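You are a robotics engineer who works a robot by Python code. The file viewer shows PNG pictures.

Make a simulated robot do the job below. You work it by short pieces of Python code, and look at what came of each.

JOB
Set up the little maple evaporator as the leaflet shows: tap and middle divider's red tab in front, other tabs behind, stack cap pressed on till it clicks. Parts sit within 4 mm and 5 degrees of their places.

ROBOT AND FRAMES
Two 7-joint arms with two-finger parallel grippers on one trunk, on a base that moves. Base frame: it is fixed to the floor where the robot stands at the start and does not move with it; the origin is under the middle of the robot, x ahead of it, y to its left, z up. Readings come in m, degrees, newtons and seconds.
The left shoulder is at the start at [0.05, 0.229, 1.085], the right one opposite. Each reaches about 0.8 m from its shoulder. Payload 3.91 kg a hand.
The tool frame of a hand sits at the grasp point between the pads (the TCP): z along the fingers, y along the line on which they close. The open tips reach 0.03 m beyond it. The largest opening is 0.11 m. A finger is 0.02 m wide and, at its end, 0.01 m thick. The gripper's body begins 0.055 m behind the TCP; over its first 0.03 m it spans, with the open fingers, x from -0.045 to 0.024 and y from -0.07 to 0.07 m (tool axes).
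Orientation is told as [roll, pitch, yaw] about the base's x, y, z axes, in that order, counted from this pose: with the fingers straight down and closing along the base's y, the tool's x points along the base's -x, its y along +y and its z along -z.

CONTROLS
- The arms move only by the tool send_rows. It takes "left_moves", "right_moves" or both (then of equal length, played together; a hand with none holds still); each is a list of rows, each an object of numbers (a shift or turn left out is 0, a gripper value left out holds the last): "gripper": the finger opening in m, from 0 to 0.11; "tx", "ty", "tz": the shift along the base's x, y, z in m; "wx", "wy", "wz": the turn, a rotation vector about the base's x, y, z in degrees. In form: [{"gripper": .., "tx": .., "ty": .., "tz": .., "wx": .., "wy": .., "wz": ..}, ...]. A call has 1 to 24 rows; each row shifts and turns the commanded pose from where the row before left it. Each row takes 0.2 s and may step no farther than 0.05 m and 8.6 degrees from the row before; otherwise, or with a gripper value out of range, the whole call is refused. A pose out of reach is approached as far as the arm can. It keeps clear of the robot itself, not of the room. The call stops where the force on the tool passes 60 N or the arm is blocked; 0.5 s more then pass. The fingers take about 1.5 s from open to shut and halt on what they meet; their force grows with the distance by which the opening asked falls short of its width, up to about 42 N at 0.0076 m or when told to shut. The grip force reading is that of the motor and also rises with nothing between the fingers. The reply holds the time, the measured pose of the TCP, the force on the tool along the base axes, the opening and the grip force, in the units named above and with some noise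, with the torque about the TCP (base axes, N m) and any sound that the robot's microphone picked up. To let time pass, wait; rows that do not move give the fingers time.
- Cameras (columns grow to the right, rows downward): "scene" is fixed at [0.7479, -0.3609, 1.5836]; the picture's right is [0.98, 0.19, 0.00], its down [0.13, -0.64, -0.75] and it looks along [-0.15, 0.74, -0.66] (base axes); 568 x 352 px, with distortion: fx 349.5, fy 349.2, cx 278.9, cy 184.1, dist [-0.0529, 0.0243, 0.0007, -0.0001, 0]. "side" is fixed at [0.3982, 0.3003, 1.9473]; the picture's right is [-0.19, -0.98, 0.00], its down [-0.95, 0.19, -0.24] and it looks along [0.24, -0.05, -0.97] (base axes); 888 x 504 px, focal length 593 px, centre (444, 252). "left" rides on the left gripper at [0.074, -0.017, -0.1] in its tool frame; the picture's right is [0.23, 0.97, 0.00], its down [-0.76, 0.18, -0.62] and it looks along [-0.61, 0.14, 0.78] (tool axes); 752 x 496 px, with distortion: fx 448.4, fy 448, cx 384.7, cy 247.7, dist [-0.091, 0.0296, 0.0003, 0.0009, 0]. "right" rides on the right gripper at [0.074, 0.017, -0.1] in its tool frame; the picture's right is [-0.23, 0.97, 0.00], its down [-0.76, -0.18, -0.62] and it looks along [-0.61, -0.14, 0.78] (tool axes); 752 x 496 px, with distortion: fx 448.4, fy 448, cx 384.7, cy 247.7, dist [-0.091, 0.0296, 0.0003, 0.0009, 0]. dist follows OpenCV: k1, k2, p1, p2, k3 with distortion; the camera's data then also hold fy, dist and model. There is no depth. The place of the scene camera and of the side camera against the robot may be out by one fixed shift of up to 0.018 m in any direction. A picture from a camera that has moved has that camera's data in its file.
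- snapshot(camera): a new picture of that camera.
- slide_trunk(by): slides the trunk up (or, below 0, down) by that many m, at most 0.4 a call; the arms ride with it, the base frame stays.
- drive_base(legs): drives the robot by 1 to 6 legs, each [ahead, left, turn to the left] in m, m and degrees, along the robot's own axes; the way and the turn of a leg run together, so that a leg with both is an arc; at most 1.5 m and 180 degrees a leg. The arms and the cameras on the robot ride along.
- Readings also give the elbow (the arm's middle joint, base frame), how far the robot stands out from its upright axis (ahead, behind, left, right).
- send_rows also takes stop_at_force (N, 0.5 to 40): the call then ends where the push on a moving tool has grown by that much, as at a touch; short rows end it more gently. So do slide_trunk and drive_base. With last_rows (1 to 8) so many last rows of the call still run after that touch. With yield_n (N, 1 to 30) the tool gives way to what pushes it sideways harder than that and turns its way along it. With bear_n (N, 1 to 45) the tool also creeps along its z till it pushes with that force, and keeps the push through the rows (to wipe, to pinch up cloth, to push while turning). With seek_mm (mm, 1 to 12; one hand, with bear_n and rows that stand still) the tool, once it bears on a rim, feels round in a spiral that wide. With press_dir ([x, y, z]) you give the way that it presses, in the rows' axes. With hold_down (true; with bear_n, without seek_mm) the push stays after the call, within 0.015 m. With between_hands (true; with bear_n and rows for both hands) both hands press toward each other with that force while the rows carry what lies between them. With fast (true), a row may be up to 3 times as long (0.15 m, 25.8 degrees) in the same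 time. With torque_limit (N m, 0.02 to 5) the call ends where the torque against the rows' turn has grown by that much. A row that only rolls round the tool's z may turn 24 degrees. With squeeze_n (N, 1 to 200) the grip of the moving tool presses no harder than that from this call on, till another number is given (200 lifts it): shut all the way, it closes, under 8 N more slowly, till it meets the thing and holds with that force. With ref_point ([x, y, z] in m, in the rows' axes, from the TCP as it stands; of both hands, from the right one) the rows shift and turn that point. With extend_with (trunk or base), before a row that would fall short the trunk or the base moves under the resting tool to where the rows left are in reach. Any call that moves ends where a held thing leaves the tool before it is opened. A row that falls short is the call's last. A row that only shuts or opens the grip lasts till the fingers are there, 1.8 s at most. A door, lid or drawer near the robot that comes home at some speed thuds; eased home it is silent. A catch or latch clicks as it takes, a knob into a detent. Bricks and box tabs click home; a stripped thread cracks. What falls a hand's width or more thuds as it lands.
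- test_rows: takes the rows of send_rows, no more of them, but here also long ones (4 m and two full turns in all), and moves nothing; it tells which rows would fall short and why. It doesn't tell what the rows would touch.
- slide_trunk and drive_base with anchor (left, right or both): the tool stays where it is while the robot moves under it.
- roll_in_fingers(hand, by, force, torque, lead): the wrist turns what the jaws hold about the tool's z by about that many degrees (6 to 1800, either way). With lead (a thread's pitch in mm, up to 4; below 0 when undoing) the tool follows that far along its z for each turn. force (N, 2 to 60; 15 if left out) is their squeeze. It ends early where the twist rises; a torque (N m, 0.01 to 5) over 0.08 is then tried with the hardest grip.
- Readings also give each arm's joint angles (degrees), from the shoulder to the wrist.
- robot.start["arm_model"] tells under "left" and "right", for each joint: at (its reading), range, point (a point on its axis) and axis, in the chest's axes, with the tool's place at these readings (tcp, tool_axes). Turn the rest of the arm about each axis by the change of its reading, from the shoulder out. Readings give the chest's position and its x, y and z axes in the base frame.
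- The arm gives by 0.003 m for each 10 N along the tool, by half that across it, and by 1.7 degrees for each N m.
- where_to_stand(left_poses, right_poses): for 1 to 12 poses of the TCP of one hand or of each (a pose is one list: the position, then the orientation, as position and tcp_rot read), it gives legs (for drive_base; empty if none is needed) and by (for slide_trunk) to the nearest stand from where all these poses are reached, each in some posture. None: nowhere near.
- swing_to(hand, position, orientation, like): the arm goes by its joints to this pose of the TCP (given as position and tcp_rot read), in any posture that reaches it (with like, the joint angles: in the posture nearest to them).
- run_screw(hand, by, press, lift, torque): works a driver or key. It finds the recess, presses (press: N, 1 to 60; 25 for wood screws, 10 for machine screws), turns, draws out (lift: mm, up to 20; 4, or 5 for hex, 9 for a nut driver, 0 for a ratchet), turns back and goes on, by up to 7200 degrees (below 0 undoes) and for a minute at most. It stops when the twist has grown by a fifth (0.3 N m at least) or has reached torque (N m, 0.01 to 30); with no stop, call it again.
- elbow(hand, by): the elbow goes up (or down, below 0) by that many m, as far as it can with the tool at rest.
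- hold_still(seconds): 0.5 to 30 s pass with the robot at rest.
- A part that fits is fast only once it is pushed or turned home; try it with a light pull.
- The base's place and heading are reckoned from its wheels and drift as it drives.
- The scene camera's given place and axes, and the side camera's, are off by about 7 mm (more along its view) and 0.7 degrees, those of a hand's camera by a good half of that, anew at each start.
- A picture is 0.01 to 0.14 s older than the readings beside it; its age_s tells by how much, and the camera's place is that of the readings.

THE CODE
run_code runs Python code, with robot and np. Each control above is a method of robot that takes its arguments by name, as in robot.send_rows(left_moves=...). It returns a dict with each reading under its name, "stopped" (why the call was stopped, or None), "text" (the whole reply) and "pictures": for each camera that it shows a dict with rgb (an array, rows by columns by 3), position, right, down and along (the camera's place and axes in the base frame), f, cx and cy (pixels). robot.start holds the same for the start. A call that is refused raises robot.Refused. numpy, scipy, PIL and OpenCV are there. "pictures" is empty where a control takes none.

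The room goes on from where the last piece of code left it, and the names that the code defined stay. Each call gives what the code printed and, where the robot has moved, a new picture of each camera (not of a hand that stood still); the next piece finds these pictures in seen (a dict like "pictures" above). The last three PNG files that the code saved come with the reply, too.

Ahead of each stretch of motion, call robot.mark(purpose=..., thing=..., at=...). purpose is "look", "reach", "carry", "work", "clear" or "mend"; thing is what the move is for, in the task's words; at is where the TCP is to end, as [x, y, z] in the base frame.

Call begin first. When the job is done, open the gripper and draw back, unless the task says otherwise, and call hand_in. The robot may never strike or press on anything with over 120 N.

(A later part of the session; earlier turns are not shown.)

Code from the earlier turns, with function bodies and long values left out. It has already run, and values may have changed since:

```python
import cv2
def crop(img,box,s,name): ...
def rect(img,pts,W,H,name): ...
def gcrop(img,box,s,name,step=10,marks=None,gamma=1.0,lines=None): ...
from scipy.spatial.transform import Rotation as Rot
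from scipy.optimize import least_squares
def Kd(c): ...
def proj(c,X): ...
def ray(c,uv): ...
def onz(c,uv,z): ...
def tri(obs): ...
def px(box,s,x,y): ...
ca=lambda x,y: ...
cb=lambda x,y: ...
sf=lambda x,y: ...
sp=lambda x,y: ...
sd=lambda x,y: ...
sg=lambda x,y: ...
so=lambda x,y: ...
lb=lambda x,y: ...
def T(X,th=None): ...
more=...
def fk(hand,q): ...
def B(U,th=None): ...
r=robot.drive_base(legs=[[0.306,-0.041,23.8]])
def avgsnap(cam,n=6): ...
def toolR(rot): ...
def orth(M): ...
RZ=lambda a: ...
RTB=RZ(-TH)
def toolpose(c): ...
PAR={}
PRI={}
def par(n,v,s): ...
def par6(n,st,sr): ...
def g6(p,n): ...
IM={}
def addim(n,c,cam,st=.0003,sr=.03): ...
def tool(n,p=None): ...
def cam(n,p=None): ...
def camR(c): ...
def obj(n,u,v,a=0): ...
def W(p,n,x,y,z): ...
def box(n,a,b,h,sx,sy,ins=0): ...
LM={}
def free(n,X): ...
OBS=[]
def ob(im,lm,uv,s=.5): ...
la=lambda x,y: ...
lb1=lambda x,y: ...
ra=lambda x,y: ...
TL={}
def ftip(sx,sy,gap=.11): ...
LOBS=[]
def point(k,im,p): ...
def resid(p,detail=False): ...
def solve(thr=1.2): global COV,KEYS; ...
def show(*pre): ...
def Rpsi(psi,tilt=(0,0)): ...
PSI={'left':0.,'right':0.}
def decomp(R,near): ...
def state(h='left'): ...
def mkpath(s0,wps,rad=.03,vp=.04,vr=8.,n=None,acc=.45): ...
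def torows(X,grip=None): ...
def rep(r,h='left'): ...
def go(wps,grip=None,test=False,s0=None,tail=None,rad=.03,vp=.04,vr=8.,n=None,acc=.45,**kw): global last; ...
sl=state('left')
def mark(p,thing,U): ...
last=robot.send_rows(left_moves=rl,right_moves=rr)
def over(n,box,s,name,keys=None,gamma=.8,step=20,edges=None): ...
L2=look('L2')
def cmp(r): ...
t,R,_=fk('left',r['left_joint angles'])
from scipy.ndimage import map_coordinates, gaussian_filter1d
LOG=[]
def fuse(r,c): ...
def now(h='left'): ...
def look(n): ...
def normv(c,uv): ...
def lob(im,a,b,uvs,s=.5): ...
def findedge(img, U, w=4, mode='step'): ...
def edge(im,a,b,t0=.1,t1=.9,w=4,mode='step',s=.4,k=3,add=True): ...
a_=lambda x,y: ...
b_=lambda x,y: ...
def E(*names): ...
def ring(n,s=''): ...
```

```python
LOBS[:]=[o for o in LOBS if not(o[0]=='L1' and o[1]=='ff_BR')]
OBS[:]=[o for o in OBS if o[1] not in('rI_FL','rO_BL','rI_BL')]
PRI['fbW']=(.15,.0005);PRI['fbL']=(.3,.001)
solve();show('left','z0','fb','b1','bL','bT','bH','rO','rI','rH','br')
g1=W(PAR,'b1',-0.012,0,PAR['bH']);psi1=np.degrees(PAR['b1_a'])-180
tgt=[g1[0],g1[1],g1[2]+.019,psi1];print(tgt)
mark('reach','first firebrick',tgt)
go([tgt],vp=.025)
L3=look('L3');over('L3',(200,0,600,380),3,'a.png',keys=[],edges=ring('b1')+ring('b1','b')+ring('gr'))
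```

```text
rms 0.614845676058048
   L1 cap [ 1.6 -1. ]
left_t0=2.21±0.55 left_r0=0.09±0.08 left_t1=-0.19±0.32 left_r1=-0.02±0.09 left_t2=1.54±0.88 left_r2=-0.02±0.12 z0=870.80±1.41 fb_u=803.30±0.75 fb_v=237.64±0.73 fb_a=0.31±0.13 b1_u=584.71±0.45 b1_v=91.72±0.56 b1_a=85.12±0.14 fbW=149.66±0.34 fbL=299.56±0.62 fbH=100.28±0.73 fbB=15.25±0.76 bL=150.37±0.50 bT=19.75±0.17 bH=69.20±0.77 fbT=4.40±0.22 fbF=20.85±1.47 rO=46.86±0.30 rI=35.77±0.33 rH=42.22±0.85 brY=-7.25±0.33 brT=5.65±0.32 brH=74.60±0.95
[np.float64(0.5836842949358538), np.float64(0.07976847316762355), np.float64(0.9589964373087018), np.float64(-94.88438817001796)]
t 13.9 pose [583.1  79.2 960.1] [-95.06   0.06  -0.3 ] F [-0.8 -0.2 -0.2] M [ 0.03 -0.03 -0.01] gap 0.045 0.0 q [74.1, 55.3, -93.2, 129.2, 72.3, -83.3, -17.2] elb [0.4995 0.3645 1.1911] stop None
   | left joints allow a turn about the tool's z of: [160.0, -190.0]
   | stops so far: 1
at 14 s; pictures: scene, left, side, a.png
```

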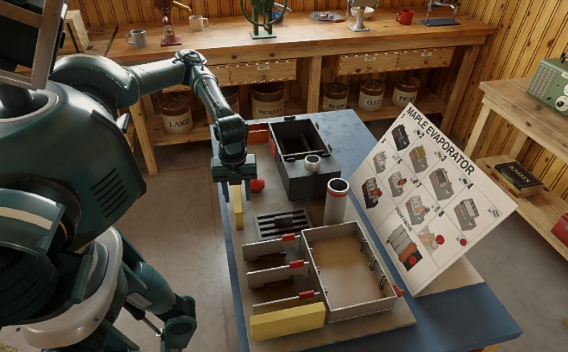

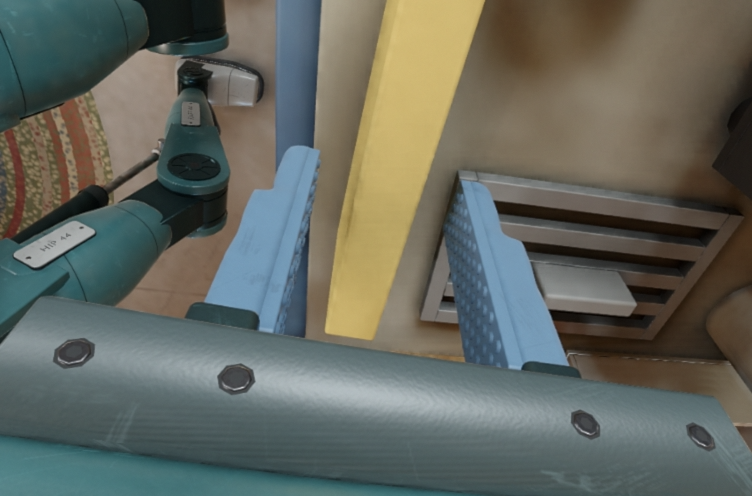

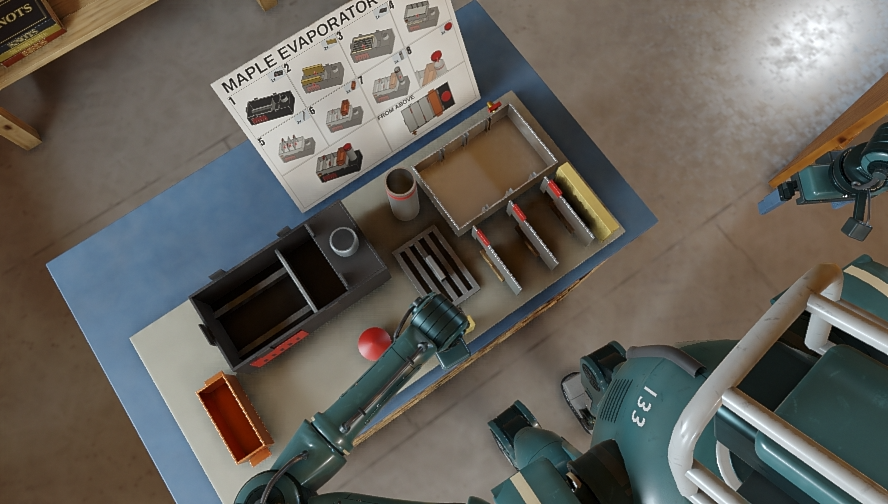

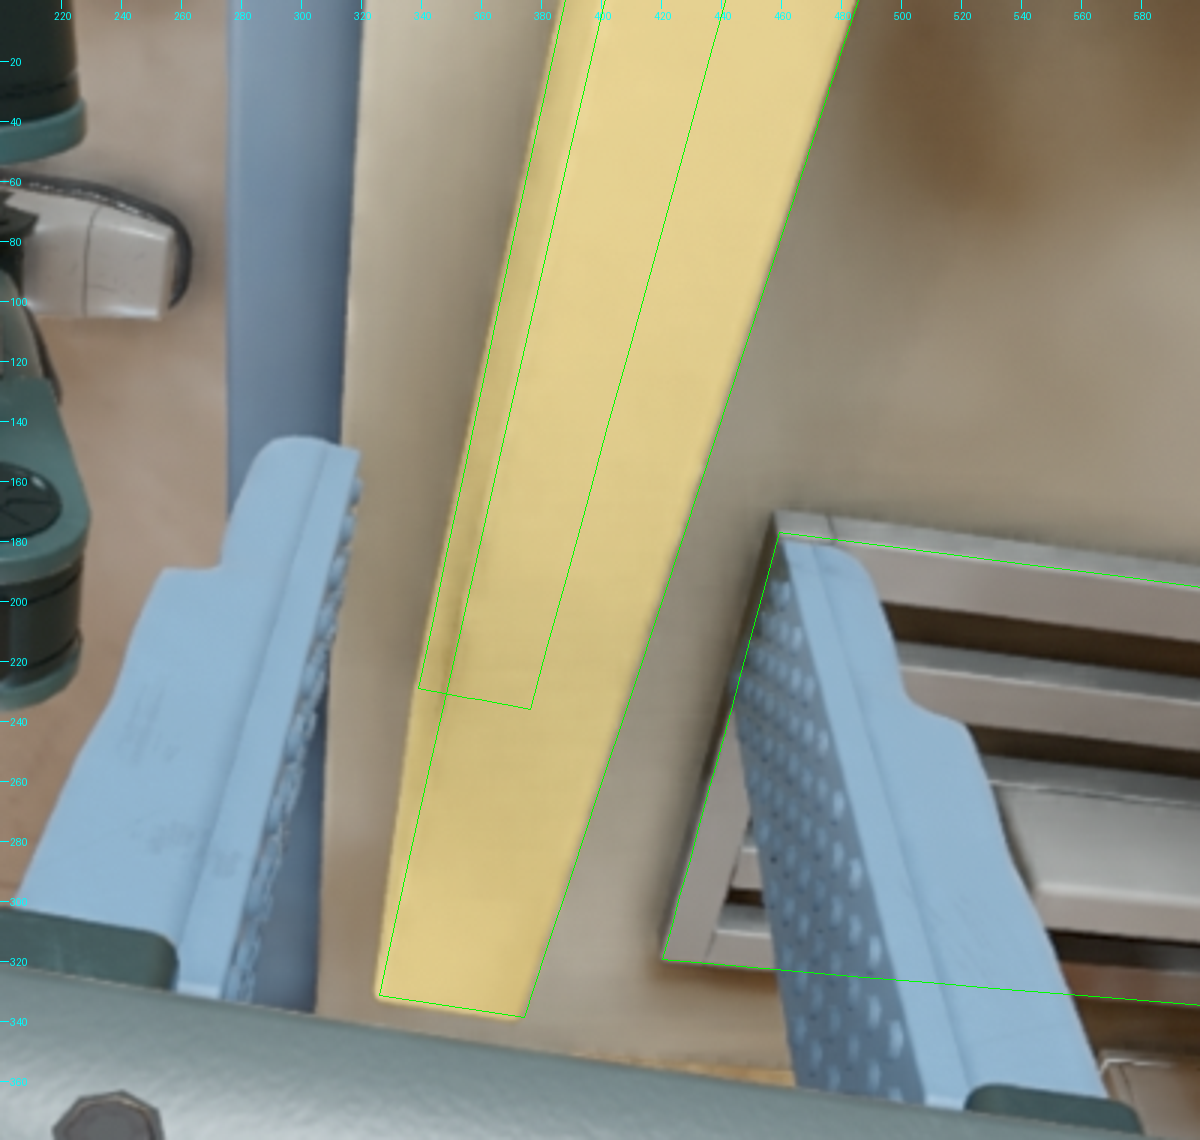

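```python
edge('L3','b1_BR','b1_BL',.03,.9);edge('L3','b1_FRb','b1_FLb',.1,.9);edge('L3','b1_FR','b1_BR',.2,.8,k=2);edge('L3','gr_BR','gr_BL');edge('L3','gr_FR','gr_BR',.65,.95,w=3)
solve();show('left','z0','fb_','b1','bL','bT','bH')
def grip(g,**kw):
    global last
    last=robot.send_rows(left_moves=[dict(gripper=g)],**kw); return rep(last)
grip(0)
L4=look('L4');over('L4',(200,0,600,380),3,'a.png',keys=[],edges=ring('b1')+ring('b1','b')+ring('gr'))
```

```text
L3 b1_BR b1_BL off -1.1 slope 0.3 inl 27/27
L3 b1_FRb b1_FLb off -1.6 slope -0.1 inl 23/23
L3 b1_FR b1_BR off 1.6 slope 0.0 inl 30/30
L3 gr_BR gr_BL off 0.8 slope 0.1 inl 30/30
L3 gr_FR gr_BR off 0.9 slope 0.2 inl 30/30
rms 0.6092782768075348
   L1 cap [ 1.6 -1. ]
left_t0=2.23±0.53 left_r0=0.08±0.08 left_t1=-0.21±0.31 left_r1=-0.02±0.08 left_t2=1.57±0.87 left_r2=-0.02±0.12 z0=871.43±1.32 fb_u=802.88±0.68 fb_v=237.65±0.69 fb_a=0.30±0.13 b1_u=584.46±0.34 b1_v=91.93±0.54 b1_a=85.06±0.13 bL=150.16±0.47 bT=19.76±0.15 bH=69.22±0.75
t 14.6 pose [583.3  79.6 960.1] [-94.69   0.12  -0.32] F [-0.7 -0.   0.2] M [-0.01 -0.05 -0.04] gap 0.0195 41.4 q [74.0, 55.3, -93.1, 129.2, 72.3, -83.3, -16.8] elb [0.4995 0.3658 1.1899] stop None
   | left_mean force: [-0.15, -0.17, 0.01]
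   | right_mean force: [0.14, -0.26, -0.06]
   | left joints allow a turn about the tool's z of: [160.0, -190.0]
   | stops so far: 1
at 15 s; pictures: scene, left, side, a.png
```

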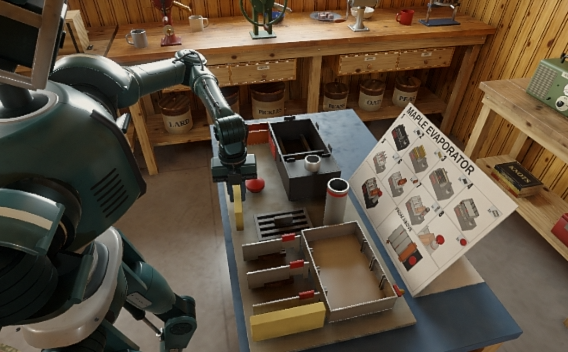

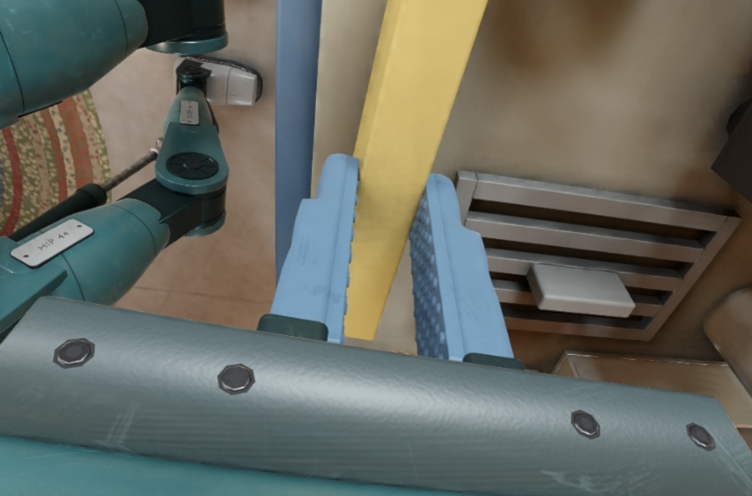

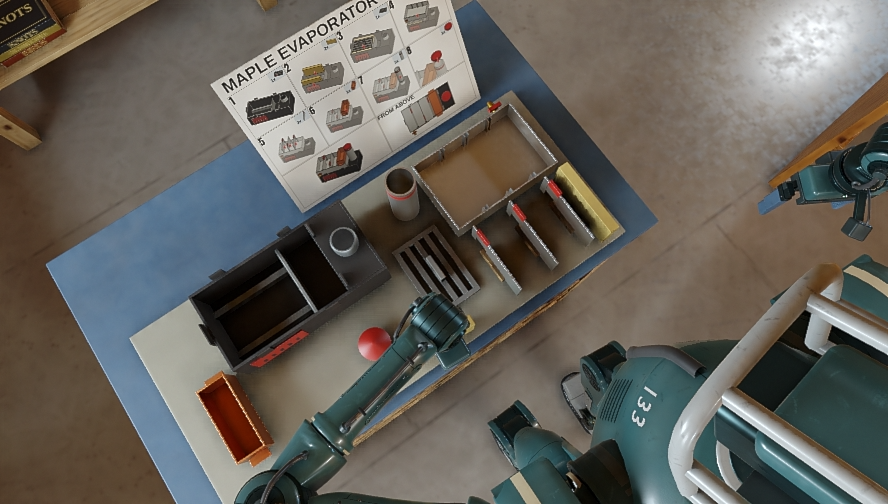

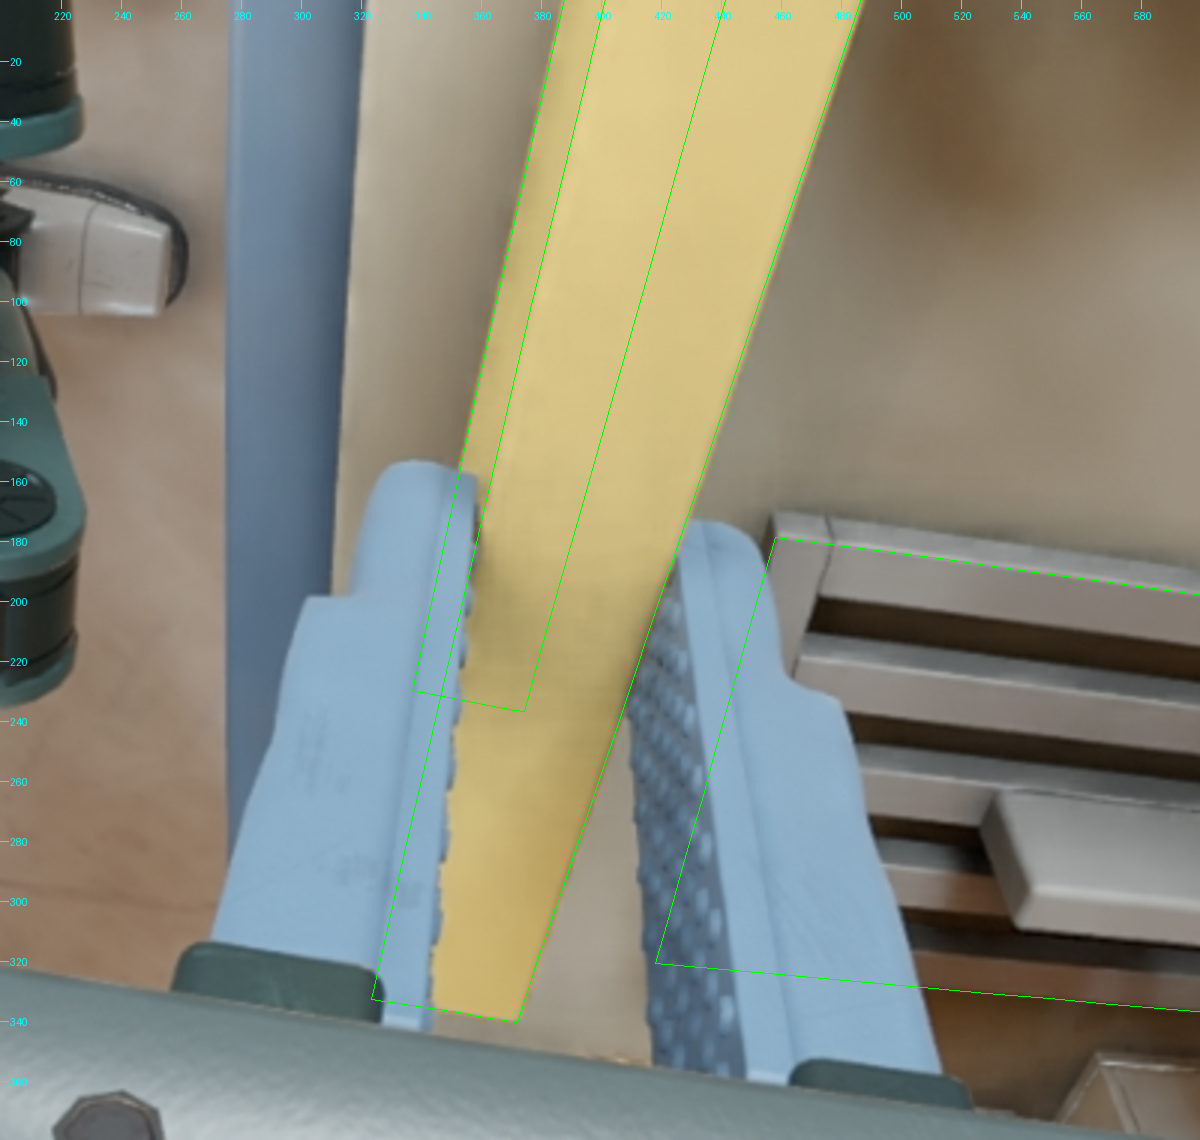

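```python
HELD={}
def hold(hn,n,im,st=(.0007,.0007,.0007),sr=(.4,.6,.4)):
    t,R=tool(im); o=W(PAR,n,0,0,0); Ro=RZ(PAR[n+'_a'])
    HELD[hn]=(R.T@(o-t),R.T@Ro)
    for i in range(3): par(f'{hn}_t{i}',0,st[i]); par(f'{hn}_r{i}',0,np.radians(sr[i]))
    print('held',HELD[hn][0]*1000)
PV=np.array([0,0,.024])
def heldpose(hn,p=None):
    p=PAR if p is None else p
    t,R=HELD[hn]; dt,dR=g6(p,hn); return PV+dR@(t-PV)+dt,dR@R
def H(p,hn,x,y,z):
    t,R=heldpose(hn,p); return t+R@np.array([x,y,z])
def hbox(hn,a,b,h,ins=0):
    for nm,sx,sy in(('FR',-1,-1),('FL',-1,1),('BR',1,-1),('BL',1,1)):
        TL[f'{hn}_{nm}']=lambda p,sx=sx,sy=sy:H(p,hn,sx*(p[a]/2-ins),sy*(p[b]/2-ins),p[h])
        TL[f'{hn}_{nm}b']=lambda p,sx=sx,sy=sy:H(p,hn,sx*p[a]/2,sy*p[b]/2,0)
def toolfor(hn,o,a,near):
    t,R=heldpose(hn); Rt=RZ(a)@R.T; psi,tl=decomp(Rt,near); return np.r_[o-Rt@t,psi,tl]
def objnow(hn,im=None,ref='fb'):
    t,R=tool(im) if im else now(); to,Ro=heldpose(hn); o=t+R@to; Q=RZ(-PAR[ref+'_a'])
    return Q@(o-W(PAR,ref,0,0,0))*1000, Rot.from_matrix(Q@R@Ro).as_euler('zxy',degrees=True)
def Ei(im,*names): return [(point(a,im,PAR),point(b,im,PAR)) for a,b in zip(names[:-1],names[1:])]
def hring(im,n,s=''): return Ei(im,*[n+'_'+k+s for k in('FR','FL','BL','BR','FR')])
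hold('h1','b1','L4');hbox('h1','bL','bT','bH')
chx=(PAR['fbW']/2-.004+PAR['rO'])/2+.0003; chy=(PAR['fbL']/2-.004+PAR['brY'])/2;print(chx,chy)
tg=toolfor('h1',W(PAR,'fb',chx,chy,.120),PAR['fb_a']+np.pi/2,-90);print(tg)
s=state()
wps=[np.r_[s[:2],1.11,s[3:]],np.r_[tg[0]-.03,tg[1]-.01,1.115,tg[3:]],tg]
go(wps,test=True,rad=[.08,.03])
mark('carry','first firebrick',tg-[0,0,.078,0,0,0])
go(wps,rad=[.08,.03])
L5=look('L5');over('L5',(0,0,752,420),2,'a.png',keys=[],gamma=.6,edges=ring('fb')+ring('fi')+ring('br')+ring('rO')+hring('L5','h1')+hring('L5','h1','b'))
```

```text
held [12.1805 -0.3647 88.6585]
0.0590906709444449 0.0691949448839168
[  0.8616   0.2947   1.0801 -89.4462   0.1472  -0.3068]
15 rows; every row is in reach
t 18.2 pose [ 863.7  295.3 1080.2] [-89.47   0.1   -0.09] F [ 0.1 -0.  -4.8] M [-0.05  0.01  0.  ] gap 0.0195 42.0 q [90.1, 40.0, -82.9, 42.9, 84.7, -94.8, -84.1] elb [0.5634 0.3028 1.2468] stop None
   | left joints allow a turn about the tool's z of: [80.0, -250.0]
   | stops so far: 1
at 18 s; pictures: scene, left, side, a.png
```

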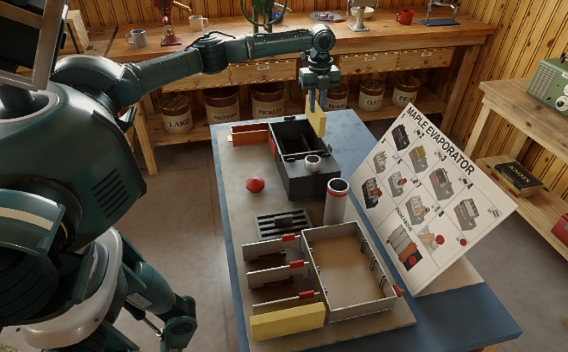

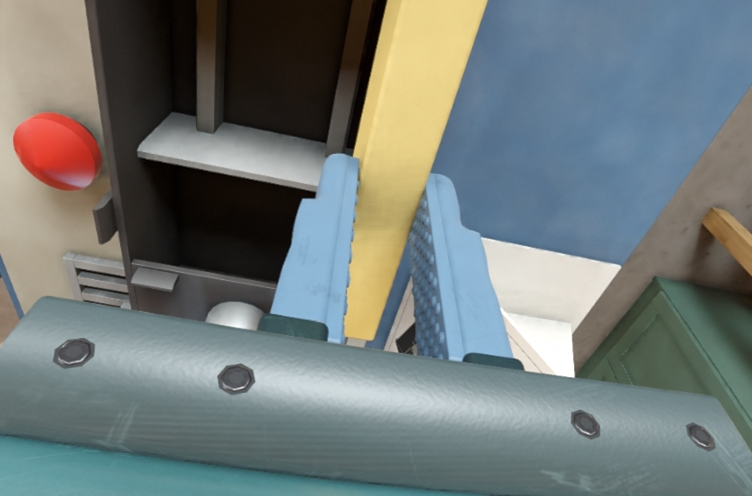

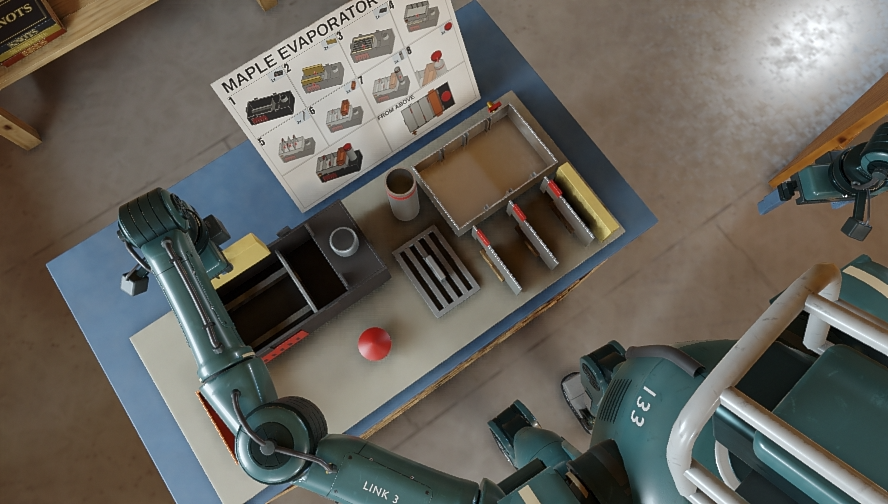

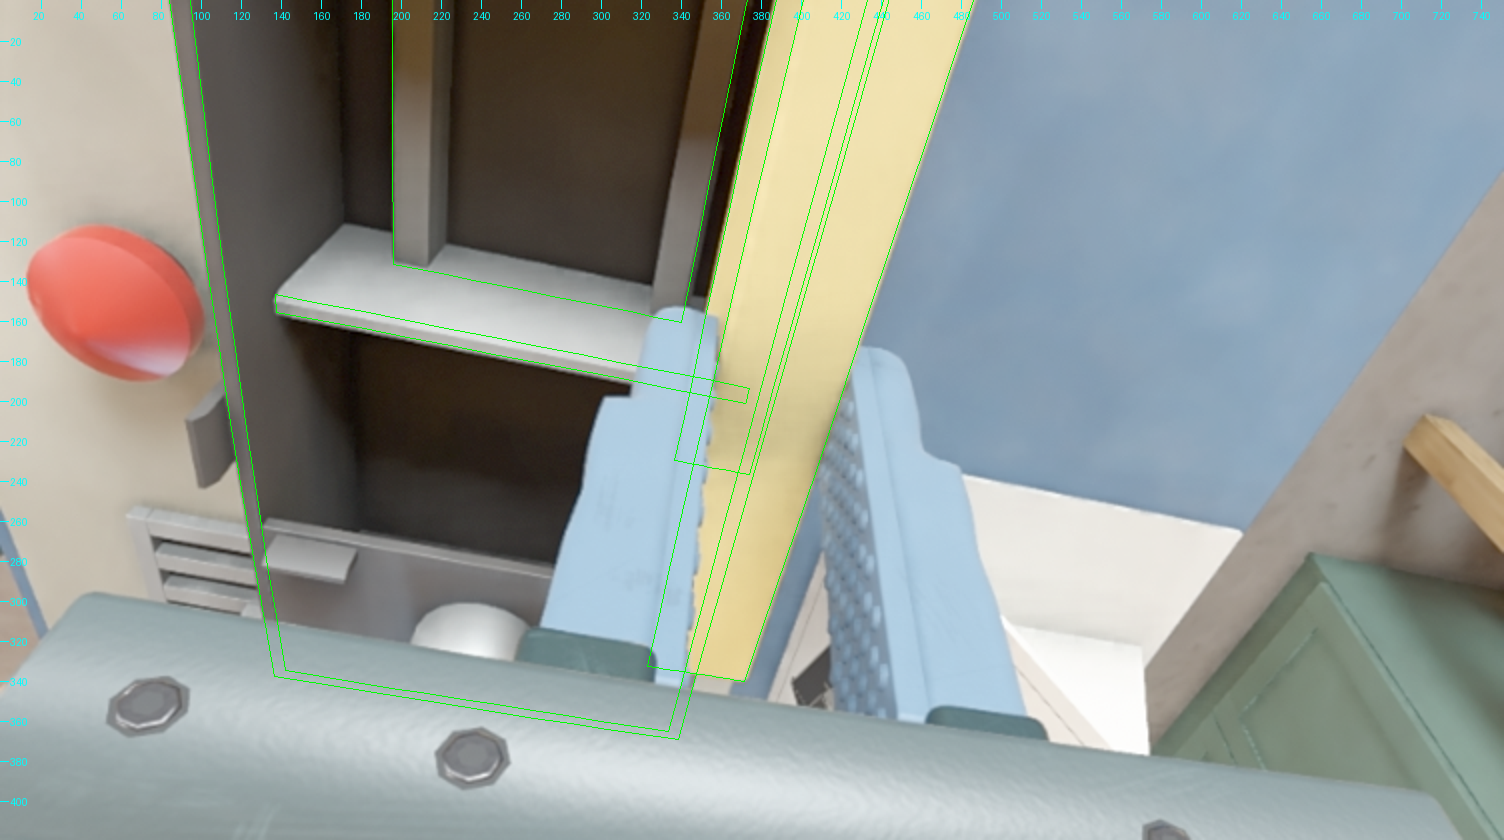

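```python
def fixed(n,him):
    for pre,cn in(('S','side'),('C','scene')):
        c=avgsnap(cn,3); addim(pre+n,c,cn); c['hand_im']=him
fixed('5','L5')
for nm,sx in(('F',-1),('B',1)): LM['bf_'+nm]=lambda p,sx=sx:W(p,'fb',sx*(p['fbW']/2-p['fbT']),p['brY'],p['fbF'])
edge('L5','fb_FR','fb_FL',.46,.8,w=3);edge('L5','rO_FR','rO_FL',.03,.4,w=3);edge('L5','rO_BR','rO_BL',.1,.5,w=3);edge('L5','br_FR','br_BR',.03,.75,w=3);edge('L5','bf_F','bf_B',.33,.75,w=4)
edge('L5','h1_FR','h1_BR',.02,.3,k=2);edge('L5','h1_FR','h1_BR',.55,.8,k=2);edge('L5','h1_FLb','h1_BLb',.33,.7);edge('L5','h1_FR','h1_FL',.1,.5,k=2)
solve();show('left','z0','fb','h1','bL','bT','bH','rO','rH','br','imL5')
print(objnow('h1','L5'),(PAR['fbW']/2-.004+PAR['rO'])/2,(PAR['fbL']/2-.004+PAR['brY'])/2)
over('C5',(265,70,345,160),12,'a.png',keys=[],edges=hring('C5','h1')+hring('C5','h1','b'))
over('S5',(170,200,300,320),9,'b.png',keys=[],edges=hring('S5','h1')+hring('S5','h1','b'))
gcrop(L5['rgb'],(0,90,130,210),8,'c.png')
```

```text
L5 fb_FR fb_FL off -0.3 slope 0.1 inl 23/25
L5 rO_FR rO_FL off 0.4 slope -0.0 inl 28/30
L5 rO_BR rO_BL off -0.7 slope 0.0 inl 30/30
L5 br_FR br_BR off 1.3 slope 0.1 inl 30/30
L5 bf_F bf_B off -0.1 slope 0.1 inl 30/30
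L5 h1_FR h1_BR off 0.8 slope 0.0 inl 30/30
L5 h1_FR h1_BR off 0.9 slope 0.0 inl 30/30
L5 h1_FLb h1_BLb off -0.7 slope -0.2 inl 30/30
L5 h1_FR h1_FL not seen
rms 0.6002597304794938
   L1 cap [ 1.6 -1. ]
left_t0=2.14±0.51 left_r0=0.10±0.07 left_t1=-0.13±0.25 left_r1=-0.00±0.08 left_t2=1.87±0.82 left_r2=-0.00±0.09 z0=870.99±1.07 fb_u=802.84±0.40 fb_v=237.44±0.56 fb_a=0.28±0.10 fbW=149.53±0.27 fbL=299.17±0.47 fbH=100.35±0.68 fbB=15.49±0.73 bL=150.13±0.44 bT=19.79±0.14 bH=69.42±0.68 fbT=4.44±0.21 fbF=20.01±1.06 rO=46.51±0.16 rH=42.36±0.82 brY=-7.32±0.31 brT=5.82±0.29 brH=75.12±0.83 h1_t0=0.00±0.70 h1_r0=0.34±0.21 h1_t1=0.09±0.25 h1_r1=0.03±0.52 h1_t2=-0.20±0.67 h1_r2=-0.02±0.15 imL5_t0=0.07±0.43 imL5_r0=0.00±0.05 imL5_t1=0.08±0.45 imL5_r1=0.00±0.05 imL5_t2=-0.09±0.40 imL5_r2=0.00±0.05
(array([ 60.6685,  69.9989, 120.6929]), array([90.0239, -0.0142,  0.5498])) 0.05863729411531195 0.06913025866576616
at 18 s; pictures: a.png, b.png, c.png
```

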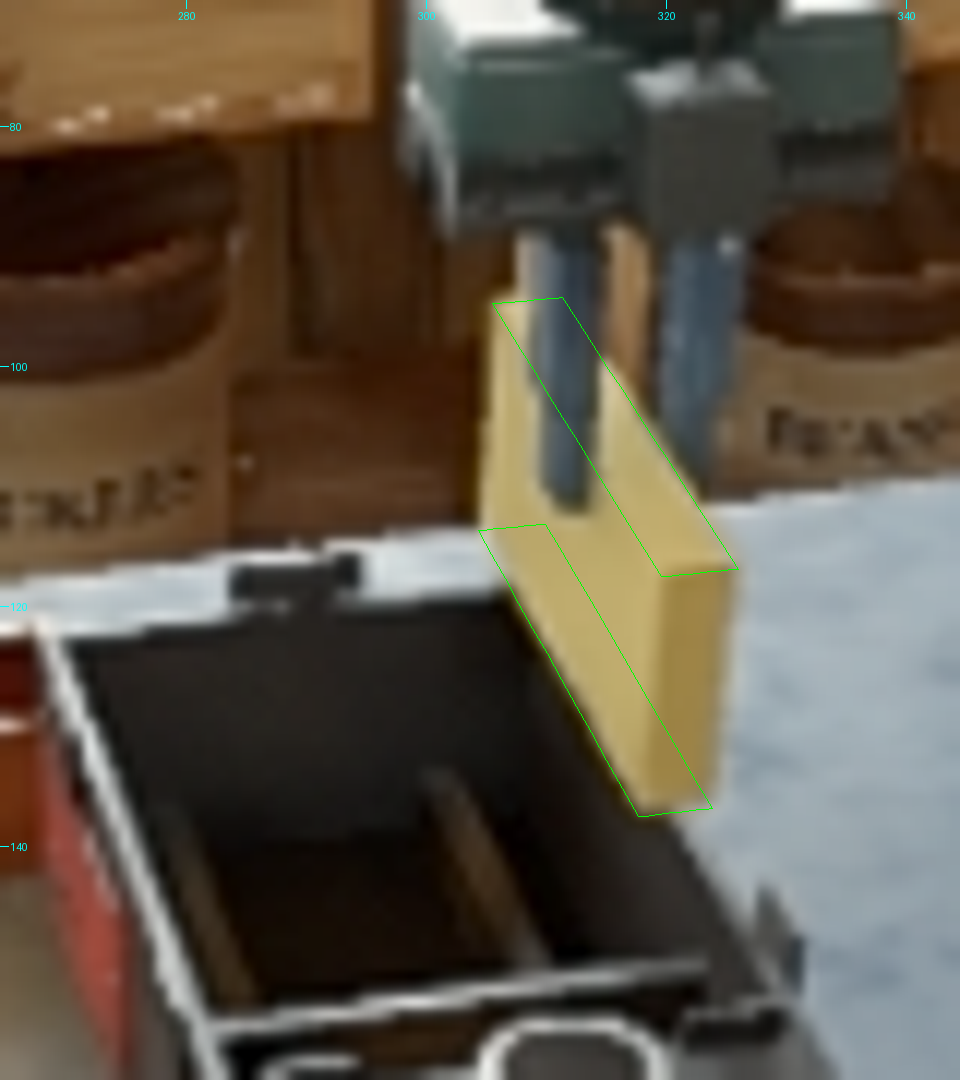

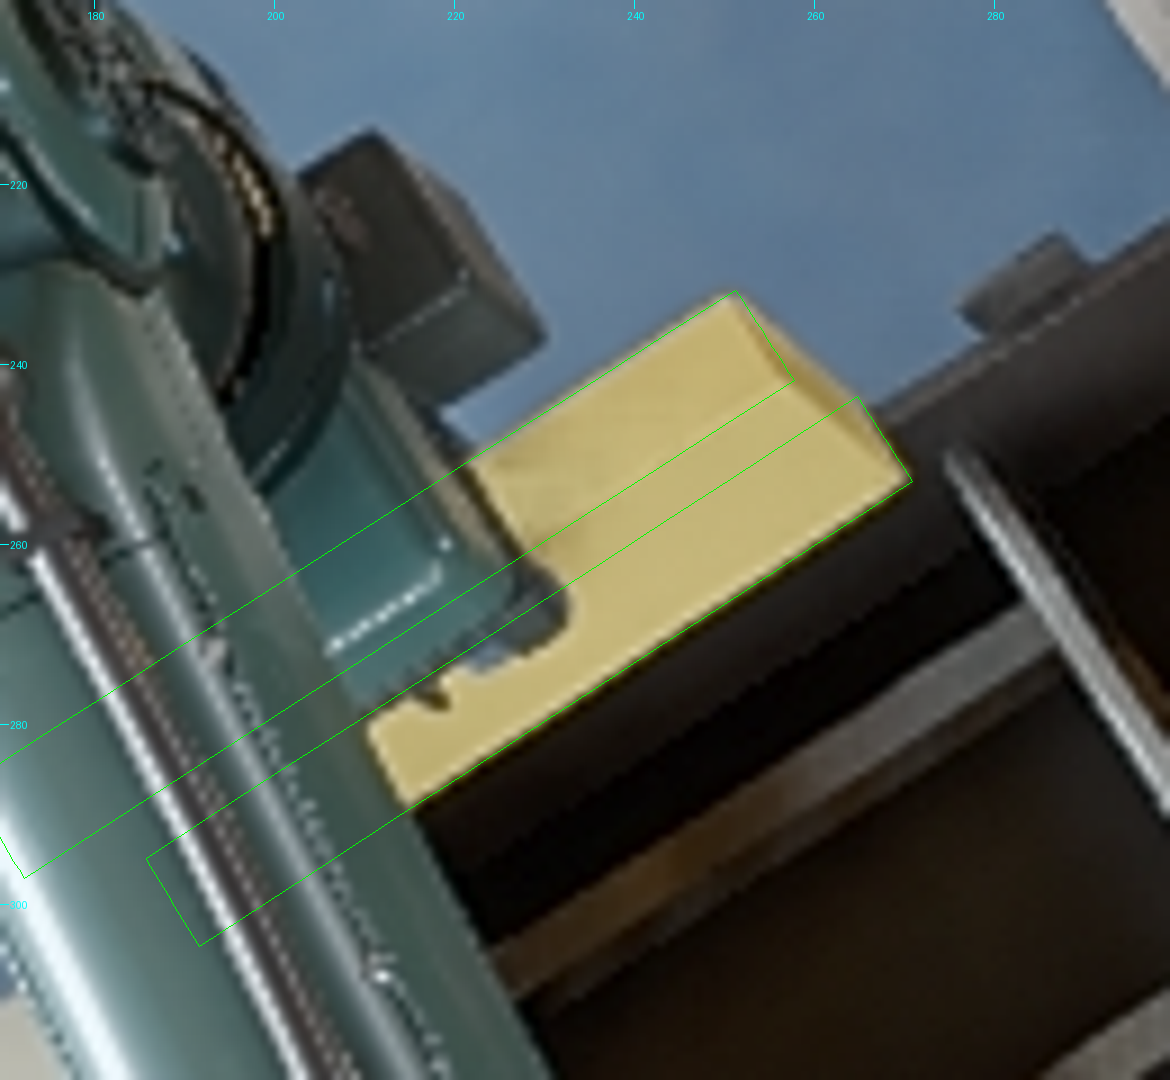

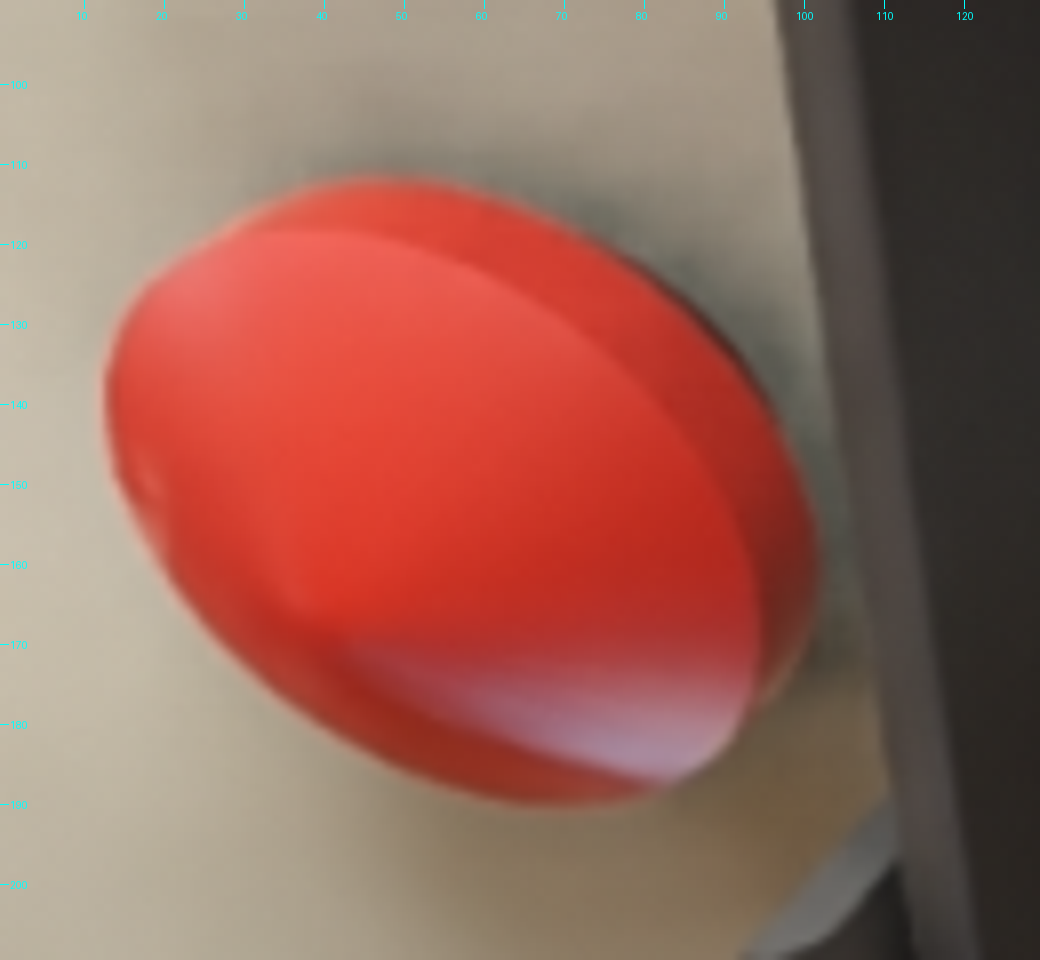

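```python
s=np.r_[tool('L5')[0],state()[3:]]
w1=s+[-.0020,-.0008,-.012,0,0,0]; w2=w1.copy(); w2[2]=1.035; w3=w2.copy(); w3[2]=1.0025; w3[0]+=.0007
go([w1,w2,w3],s0=s,rad=.005,vp=.012,stop_at_force=4)
print(objnow('h1'))
L6=look('L6');fixed('6','L6')
over('L6',(0,0,752,420),2,'a.png',keys=[],gamma=.6,edges=ring('fb')+ring('fi')+ring('br')+ring('rO')+hring('L6','h1')+hring('L6','h1','b'))
over('C6',(265,85,345,175),10,'b.png',keys=[],edges=hring('C6','h1')+hring('C6','h1','b'))
```

```text
t 19.9 pose [ 860.6  296.  1058.8] [-89.56   0.14   0.  ] F [ 0.9 -0.3 -3.4] M [-0.06 -0.02  0.  ] gap 0.0195 42.3 q [87.5, 41.0, -82.3, 44.7, 84.2, -92.9, -83.5] elb [0.5619 0.3065 1.2343] stop stopped in row 4 (left hand): the force on the tool changed by as much as was asked; the commanded pose now lies on the row's line, as far along as the tool got
   | left joints allow a turn about the tool's z of: [80.0, -250.0]
   | stops so far: 1
   | stopped in row 4 (left hand): the force on the tool changed by as much as was asked; the commanded pose now lies on the row's line, as far along as the tool got
(array([57.3829, 70.6763, 99.439 ]), array([89.9331,  0.025 ,  0.6439]))
at 20 s; pictures: scene, left, side, a.png, b.png
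```

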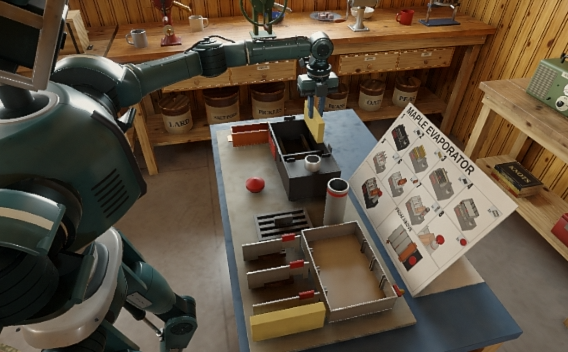

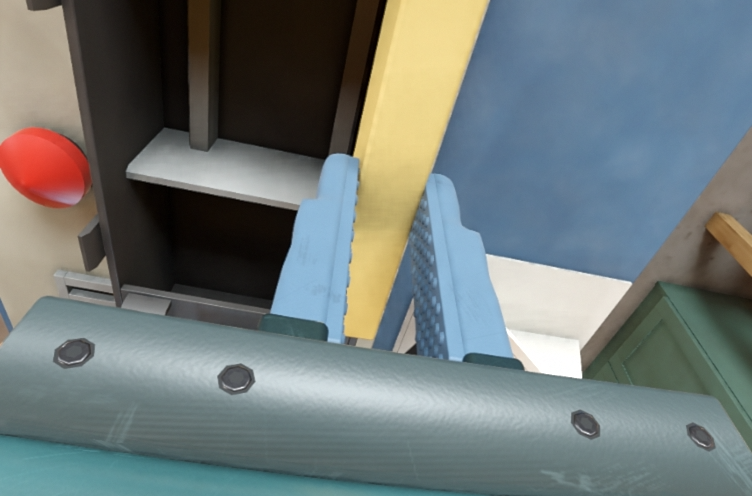

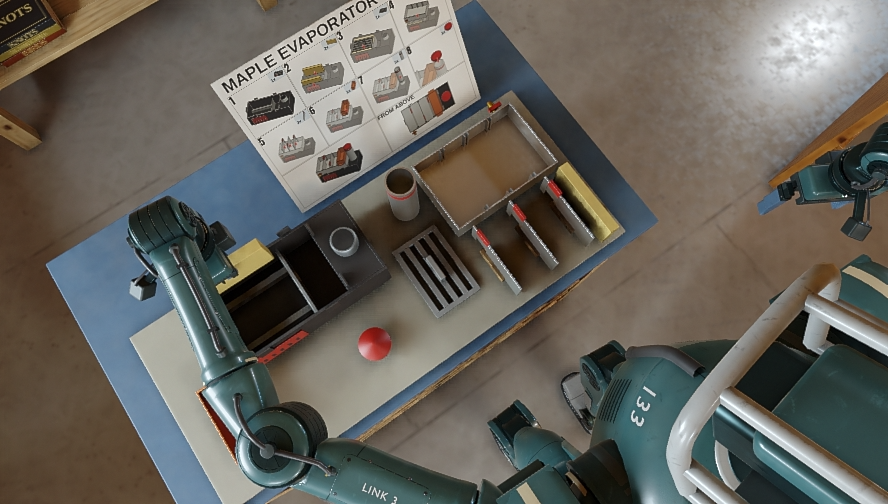

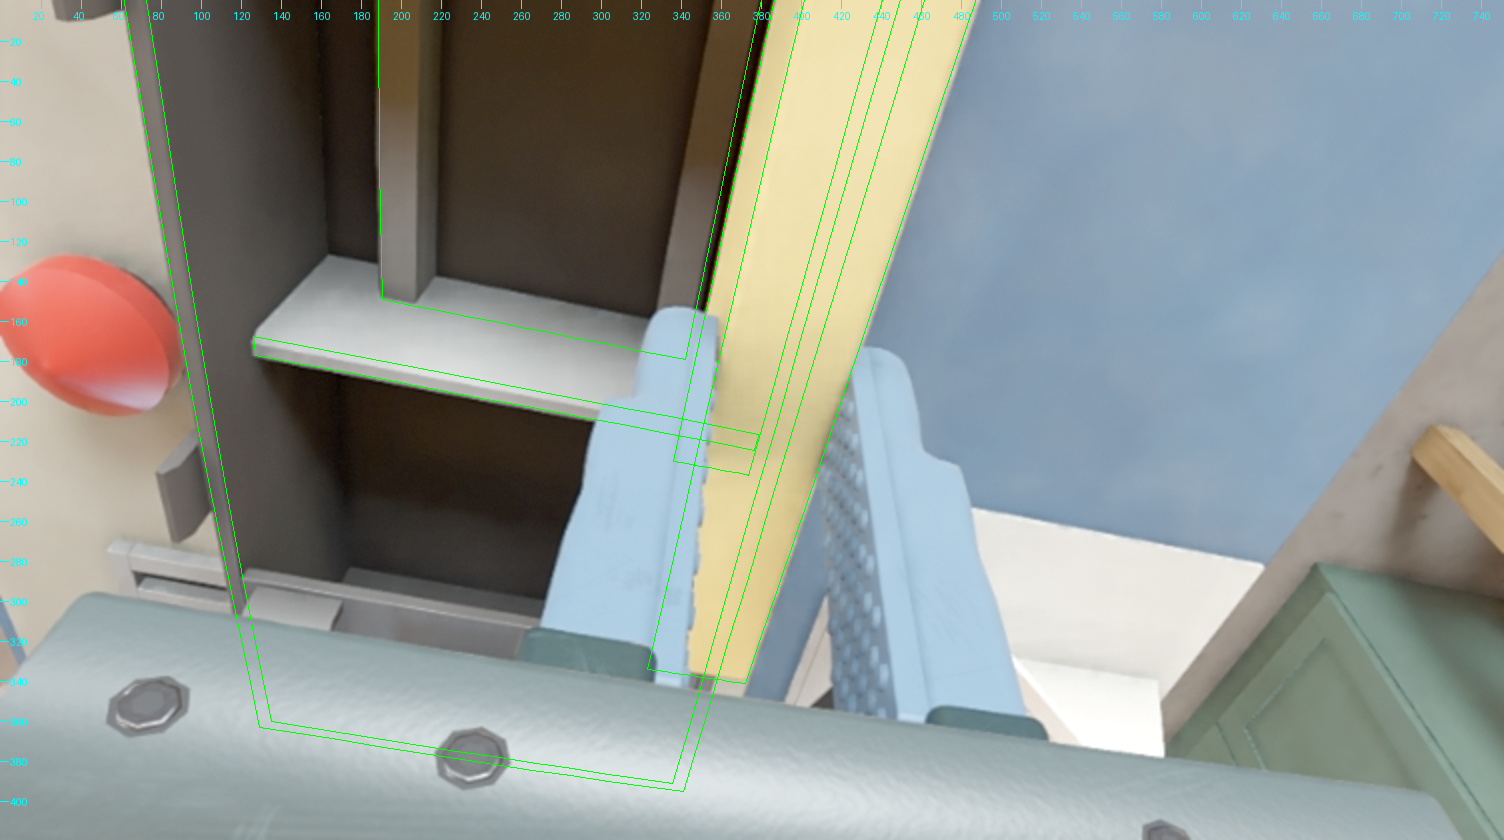

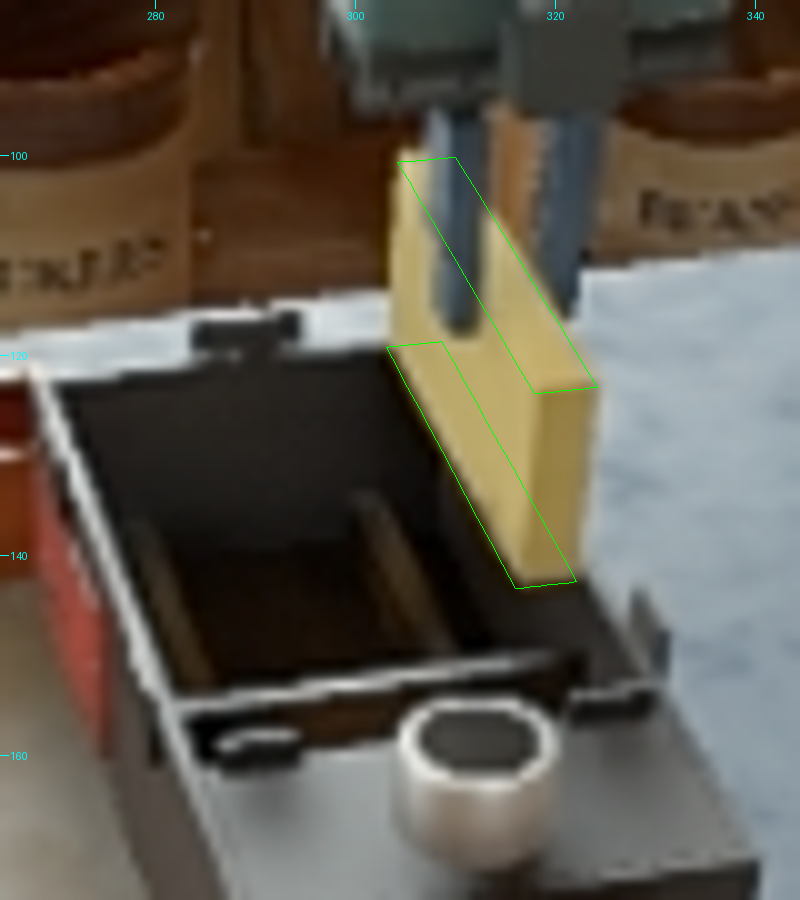

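```python
def rehold(hn,old,st=(.0003,.0002,.0003),sr=(.2,1.5,.2)):
    HELD[hn]=heldpose(old)
    for i in range(3): par(f'{hn}_t{i}',0,st[i]); par(f'{hn}_r{i}',0,np.radians(sr[i]))
for a,b,t0,t1 in(('h1_FR','h1_FL',.15,.5),):
    for im in('L4','L5','L6'):
        U=np.c_[np.linspace(352,366,10),np.linspace(337,339.2,10)]; print(im,findedge(IM[im]['rgb'],U,4)[0])
ob('S5','h1_FLb',px((170,200),9,911,481),.4);ob('S5','h1_FR',px((170,200),9,733,288),.4);ob('C5','h1_FLb',px((265,70),12,640,814),.4);ob('C5','h1_FR',px((265,70),12,738,566),.4)
solve()
rehold('h1b','h1');hbox('h1b','bL','bT','bH')
edge('L6','fb_FR','fb_FL',.46,.75,w=3);edge('L6','rO_FR','rO_FL',.03,.4,w=3);edge('L6','rO_BR','rO_BL',.15,.5,w=2);edge('L6','br_FR','br_BR',.03,.65,w=3);edge('L6','bf_F','bf_B',.33,.75,w=4)
solve();show('imL6','imL5','fb_','h1')
for l in LOG: print(l[0],l[1]*1000,l[2]*1000,l[3]*1000,l[7])
over('S6',(170,200,300,320),9,'b.png',keys=[],edges=hring('S6','h1')+hring('S6','h1','b'))
print(objnow('h1','L6'))
```

```text
L4 [0.1 0.1 0.1 0.1 0.1 0.1 0.1 0.1 0.1 0.1]
L5 [-0.2 -0.2 -0.2 -0.2 -0.2 -0.1 -0.1 -0.1 -0.   0.2]
L6 [-0.4 -0.4 -0.5 -0.5 -0.7 -0.9 -1.  -1.  -0.9 -0.9]
rms 0.5959017721250476
   L1 cap [ 1.6 -1. ]
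L6 fb_FR fb_FL off -1.2 slope 0.5 inl 27/30
L6 rO_FR rO_FL off -1.1 slope -0.9 inl 28/30
L6 rO_BR rO_BL off -1.2 slope 0.1 inl 30/30
L6 br_FR br_BR off 0.9 slope 0.2 inl 30/30
L6 bf_F bf_B off 0.9 slope 0.1 inl 29/30
rms 0.5949222954511513
   L1 cap [ 1.6 -1. ]
fb_u=802.60±0.33 fb_v=237.26±0.48 fb_a=0.27±0.09 h1_t0=0.12±0.53 h1_r0=0.29±0.19 h1_t1=0.03±0.21 h1_r1=-0.00±0.41 h1_t2=-0.32±0.63 h1_r2=-0.02±0.14 imL5_t0=-0.10±0.34 imL5_r0=-0.01±0.05 imL5_t1=-0.12±0.36 imL5_r1=0.01±0.05 imL5_t2=-0.05±0.35 imL5_r2=0.00±0.05 imL6_t0=0.34±0.34 imL6_r0=0.02±0.05 imL6_t1=0.31±0.37 imL6_r1=-0.01±0.05 imL6_t2=0.08±0.34 imL6_r2=0.01±0.05 h1b_t0=0.00±0.30 h1b_r0=0.00±0.20 h1b_t1=0.00±0.20 h1b_r1=0.00±1.50 h1b_t2=0.00±0.30 h1b_r2=0.00±0.20
9.2 [ 624.1122   75.5219 1242.1   ] [ 624.1634   74.9033 1243.6487] [ 625.6697   75.0284 1243.9796] [0.2619, 0.0115, 1.2448]
12.4 [ 581.8285   79.8215 1013.    ] [ 582.0996   80.9154 1014.1029] [ 582.894    80.5295 1013.5406] [0.2618, 0.0113, 1.2449]
13.9 [582.884   80.2287 959.3   ] [583.28    79.0443 959.8436] [583.1178  78.3232 961.2252] [0.2619, 0.0115, 1.2449]
14.6 [582.884   80.2287 959.2   ] [583.1932  78.8526 959.7935] [583.9163  79.6409 961.1904] [0.2619, 0.0115, 1.2449]
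18.2 [ 863.7067  296.0627 1080.3   ] [ 863.359   294.2874 1079.437 ] [ 864.1201  295.5012 1080.8632] [0.2622, 0.0108, 1.2429]
19.9 [ 860.8019  296.9124 1058.8   ] [ 860.2149  294.9521 1057.8432] [ 860.8748  296.0442 1059.902 ] [0.2621, 0.0106, 1.2428]
(array([57.9486, 71.2863, 99.7894]), array([89.9543,  0.0102,  0.5929]))
at 20 s; pictures: b.png
```

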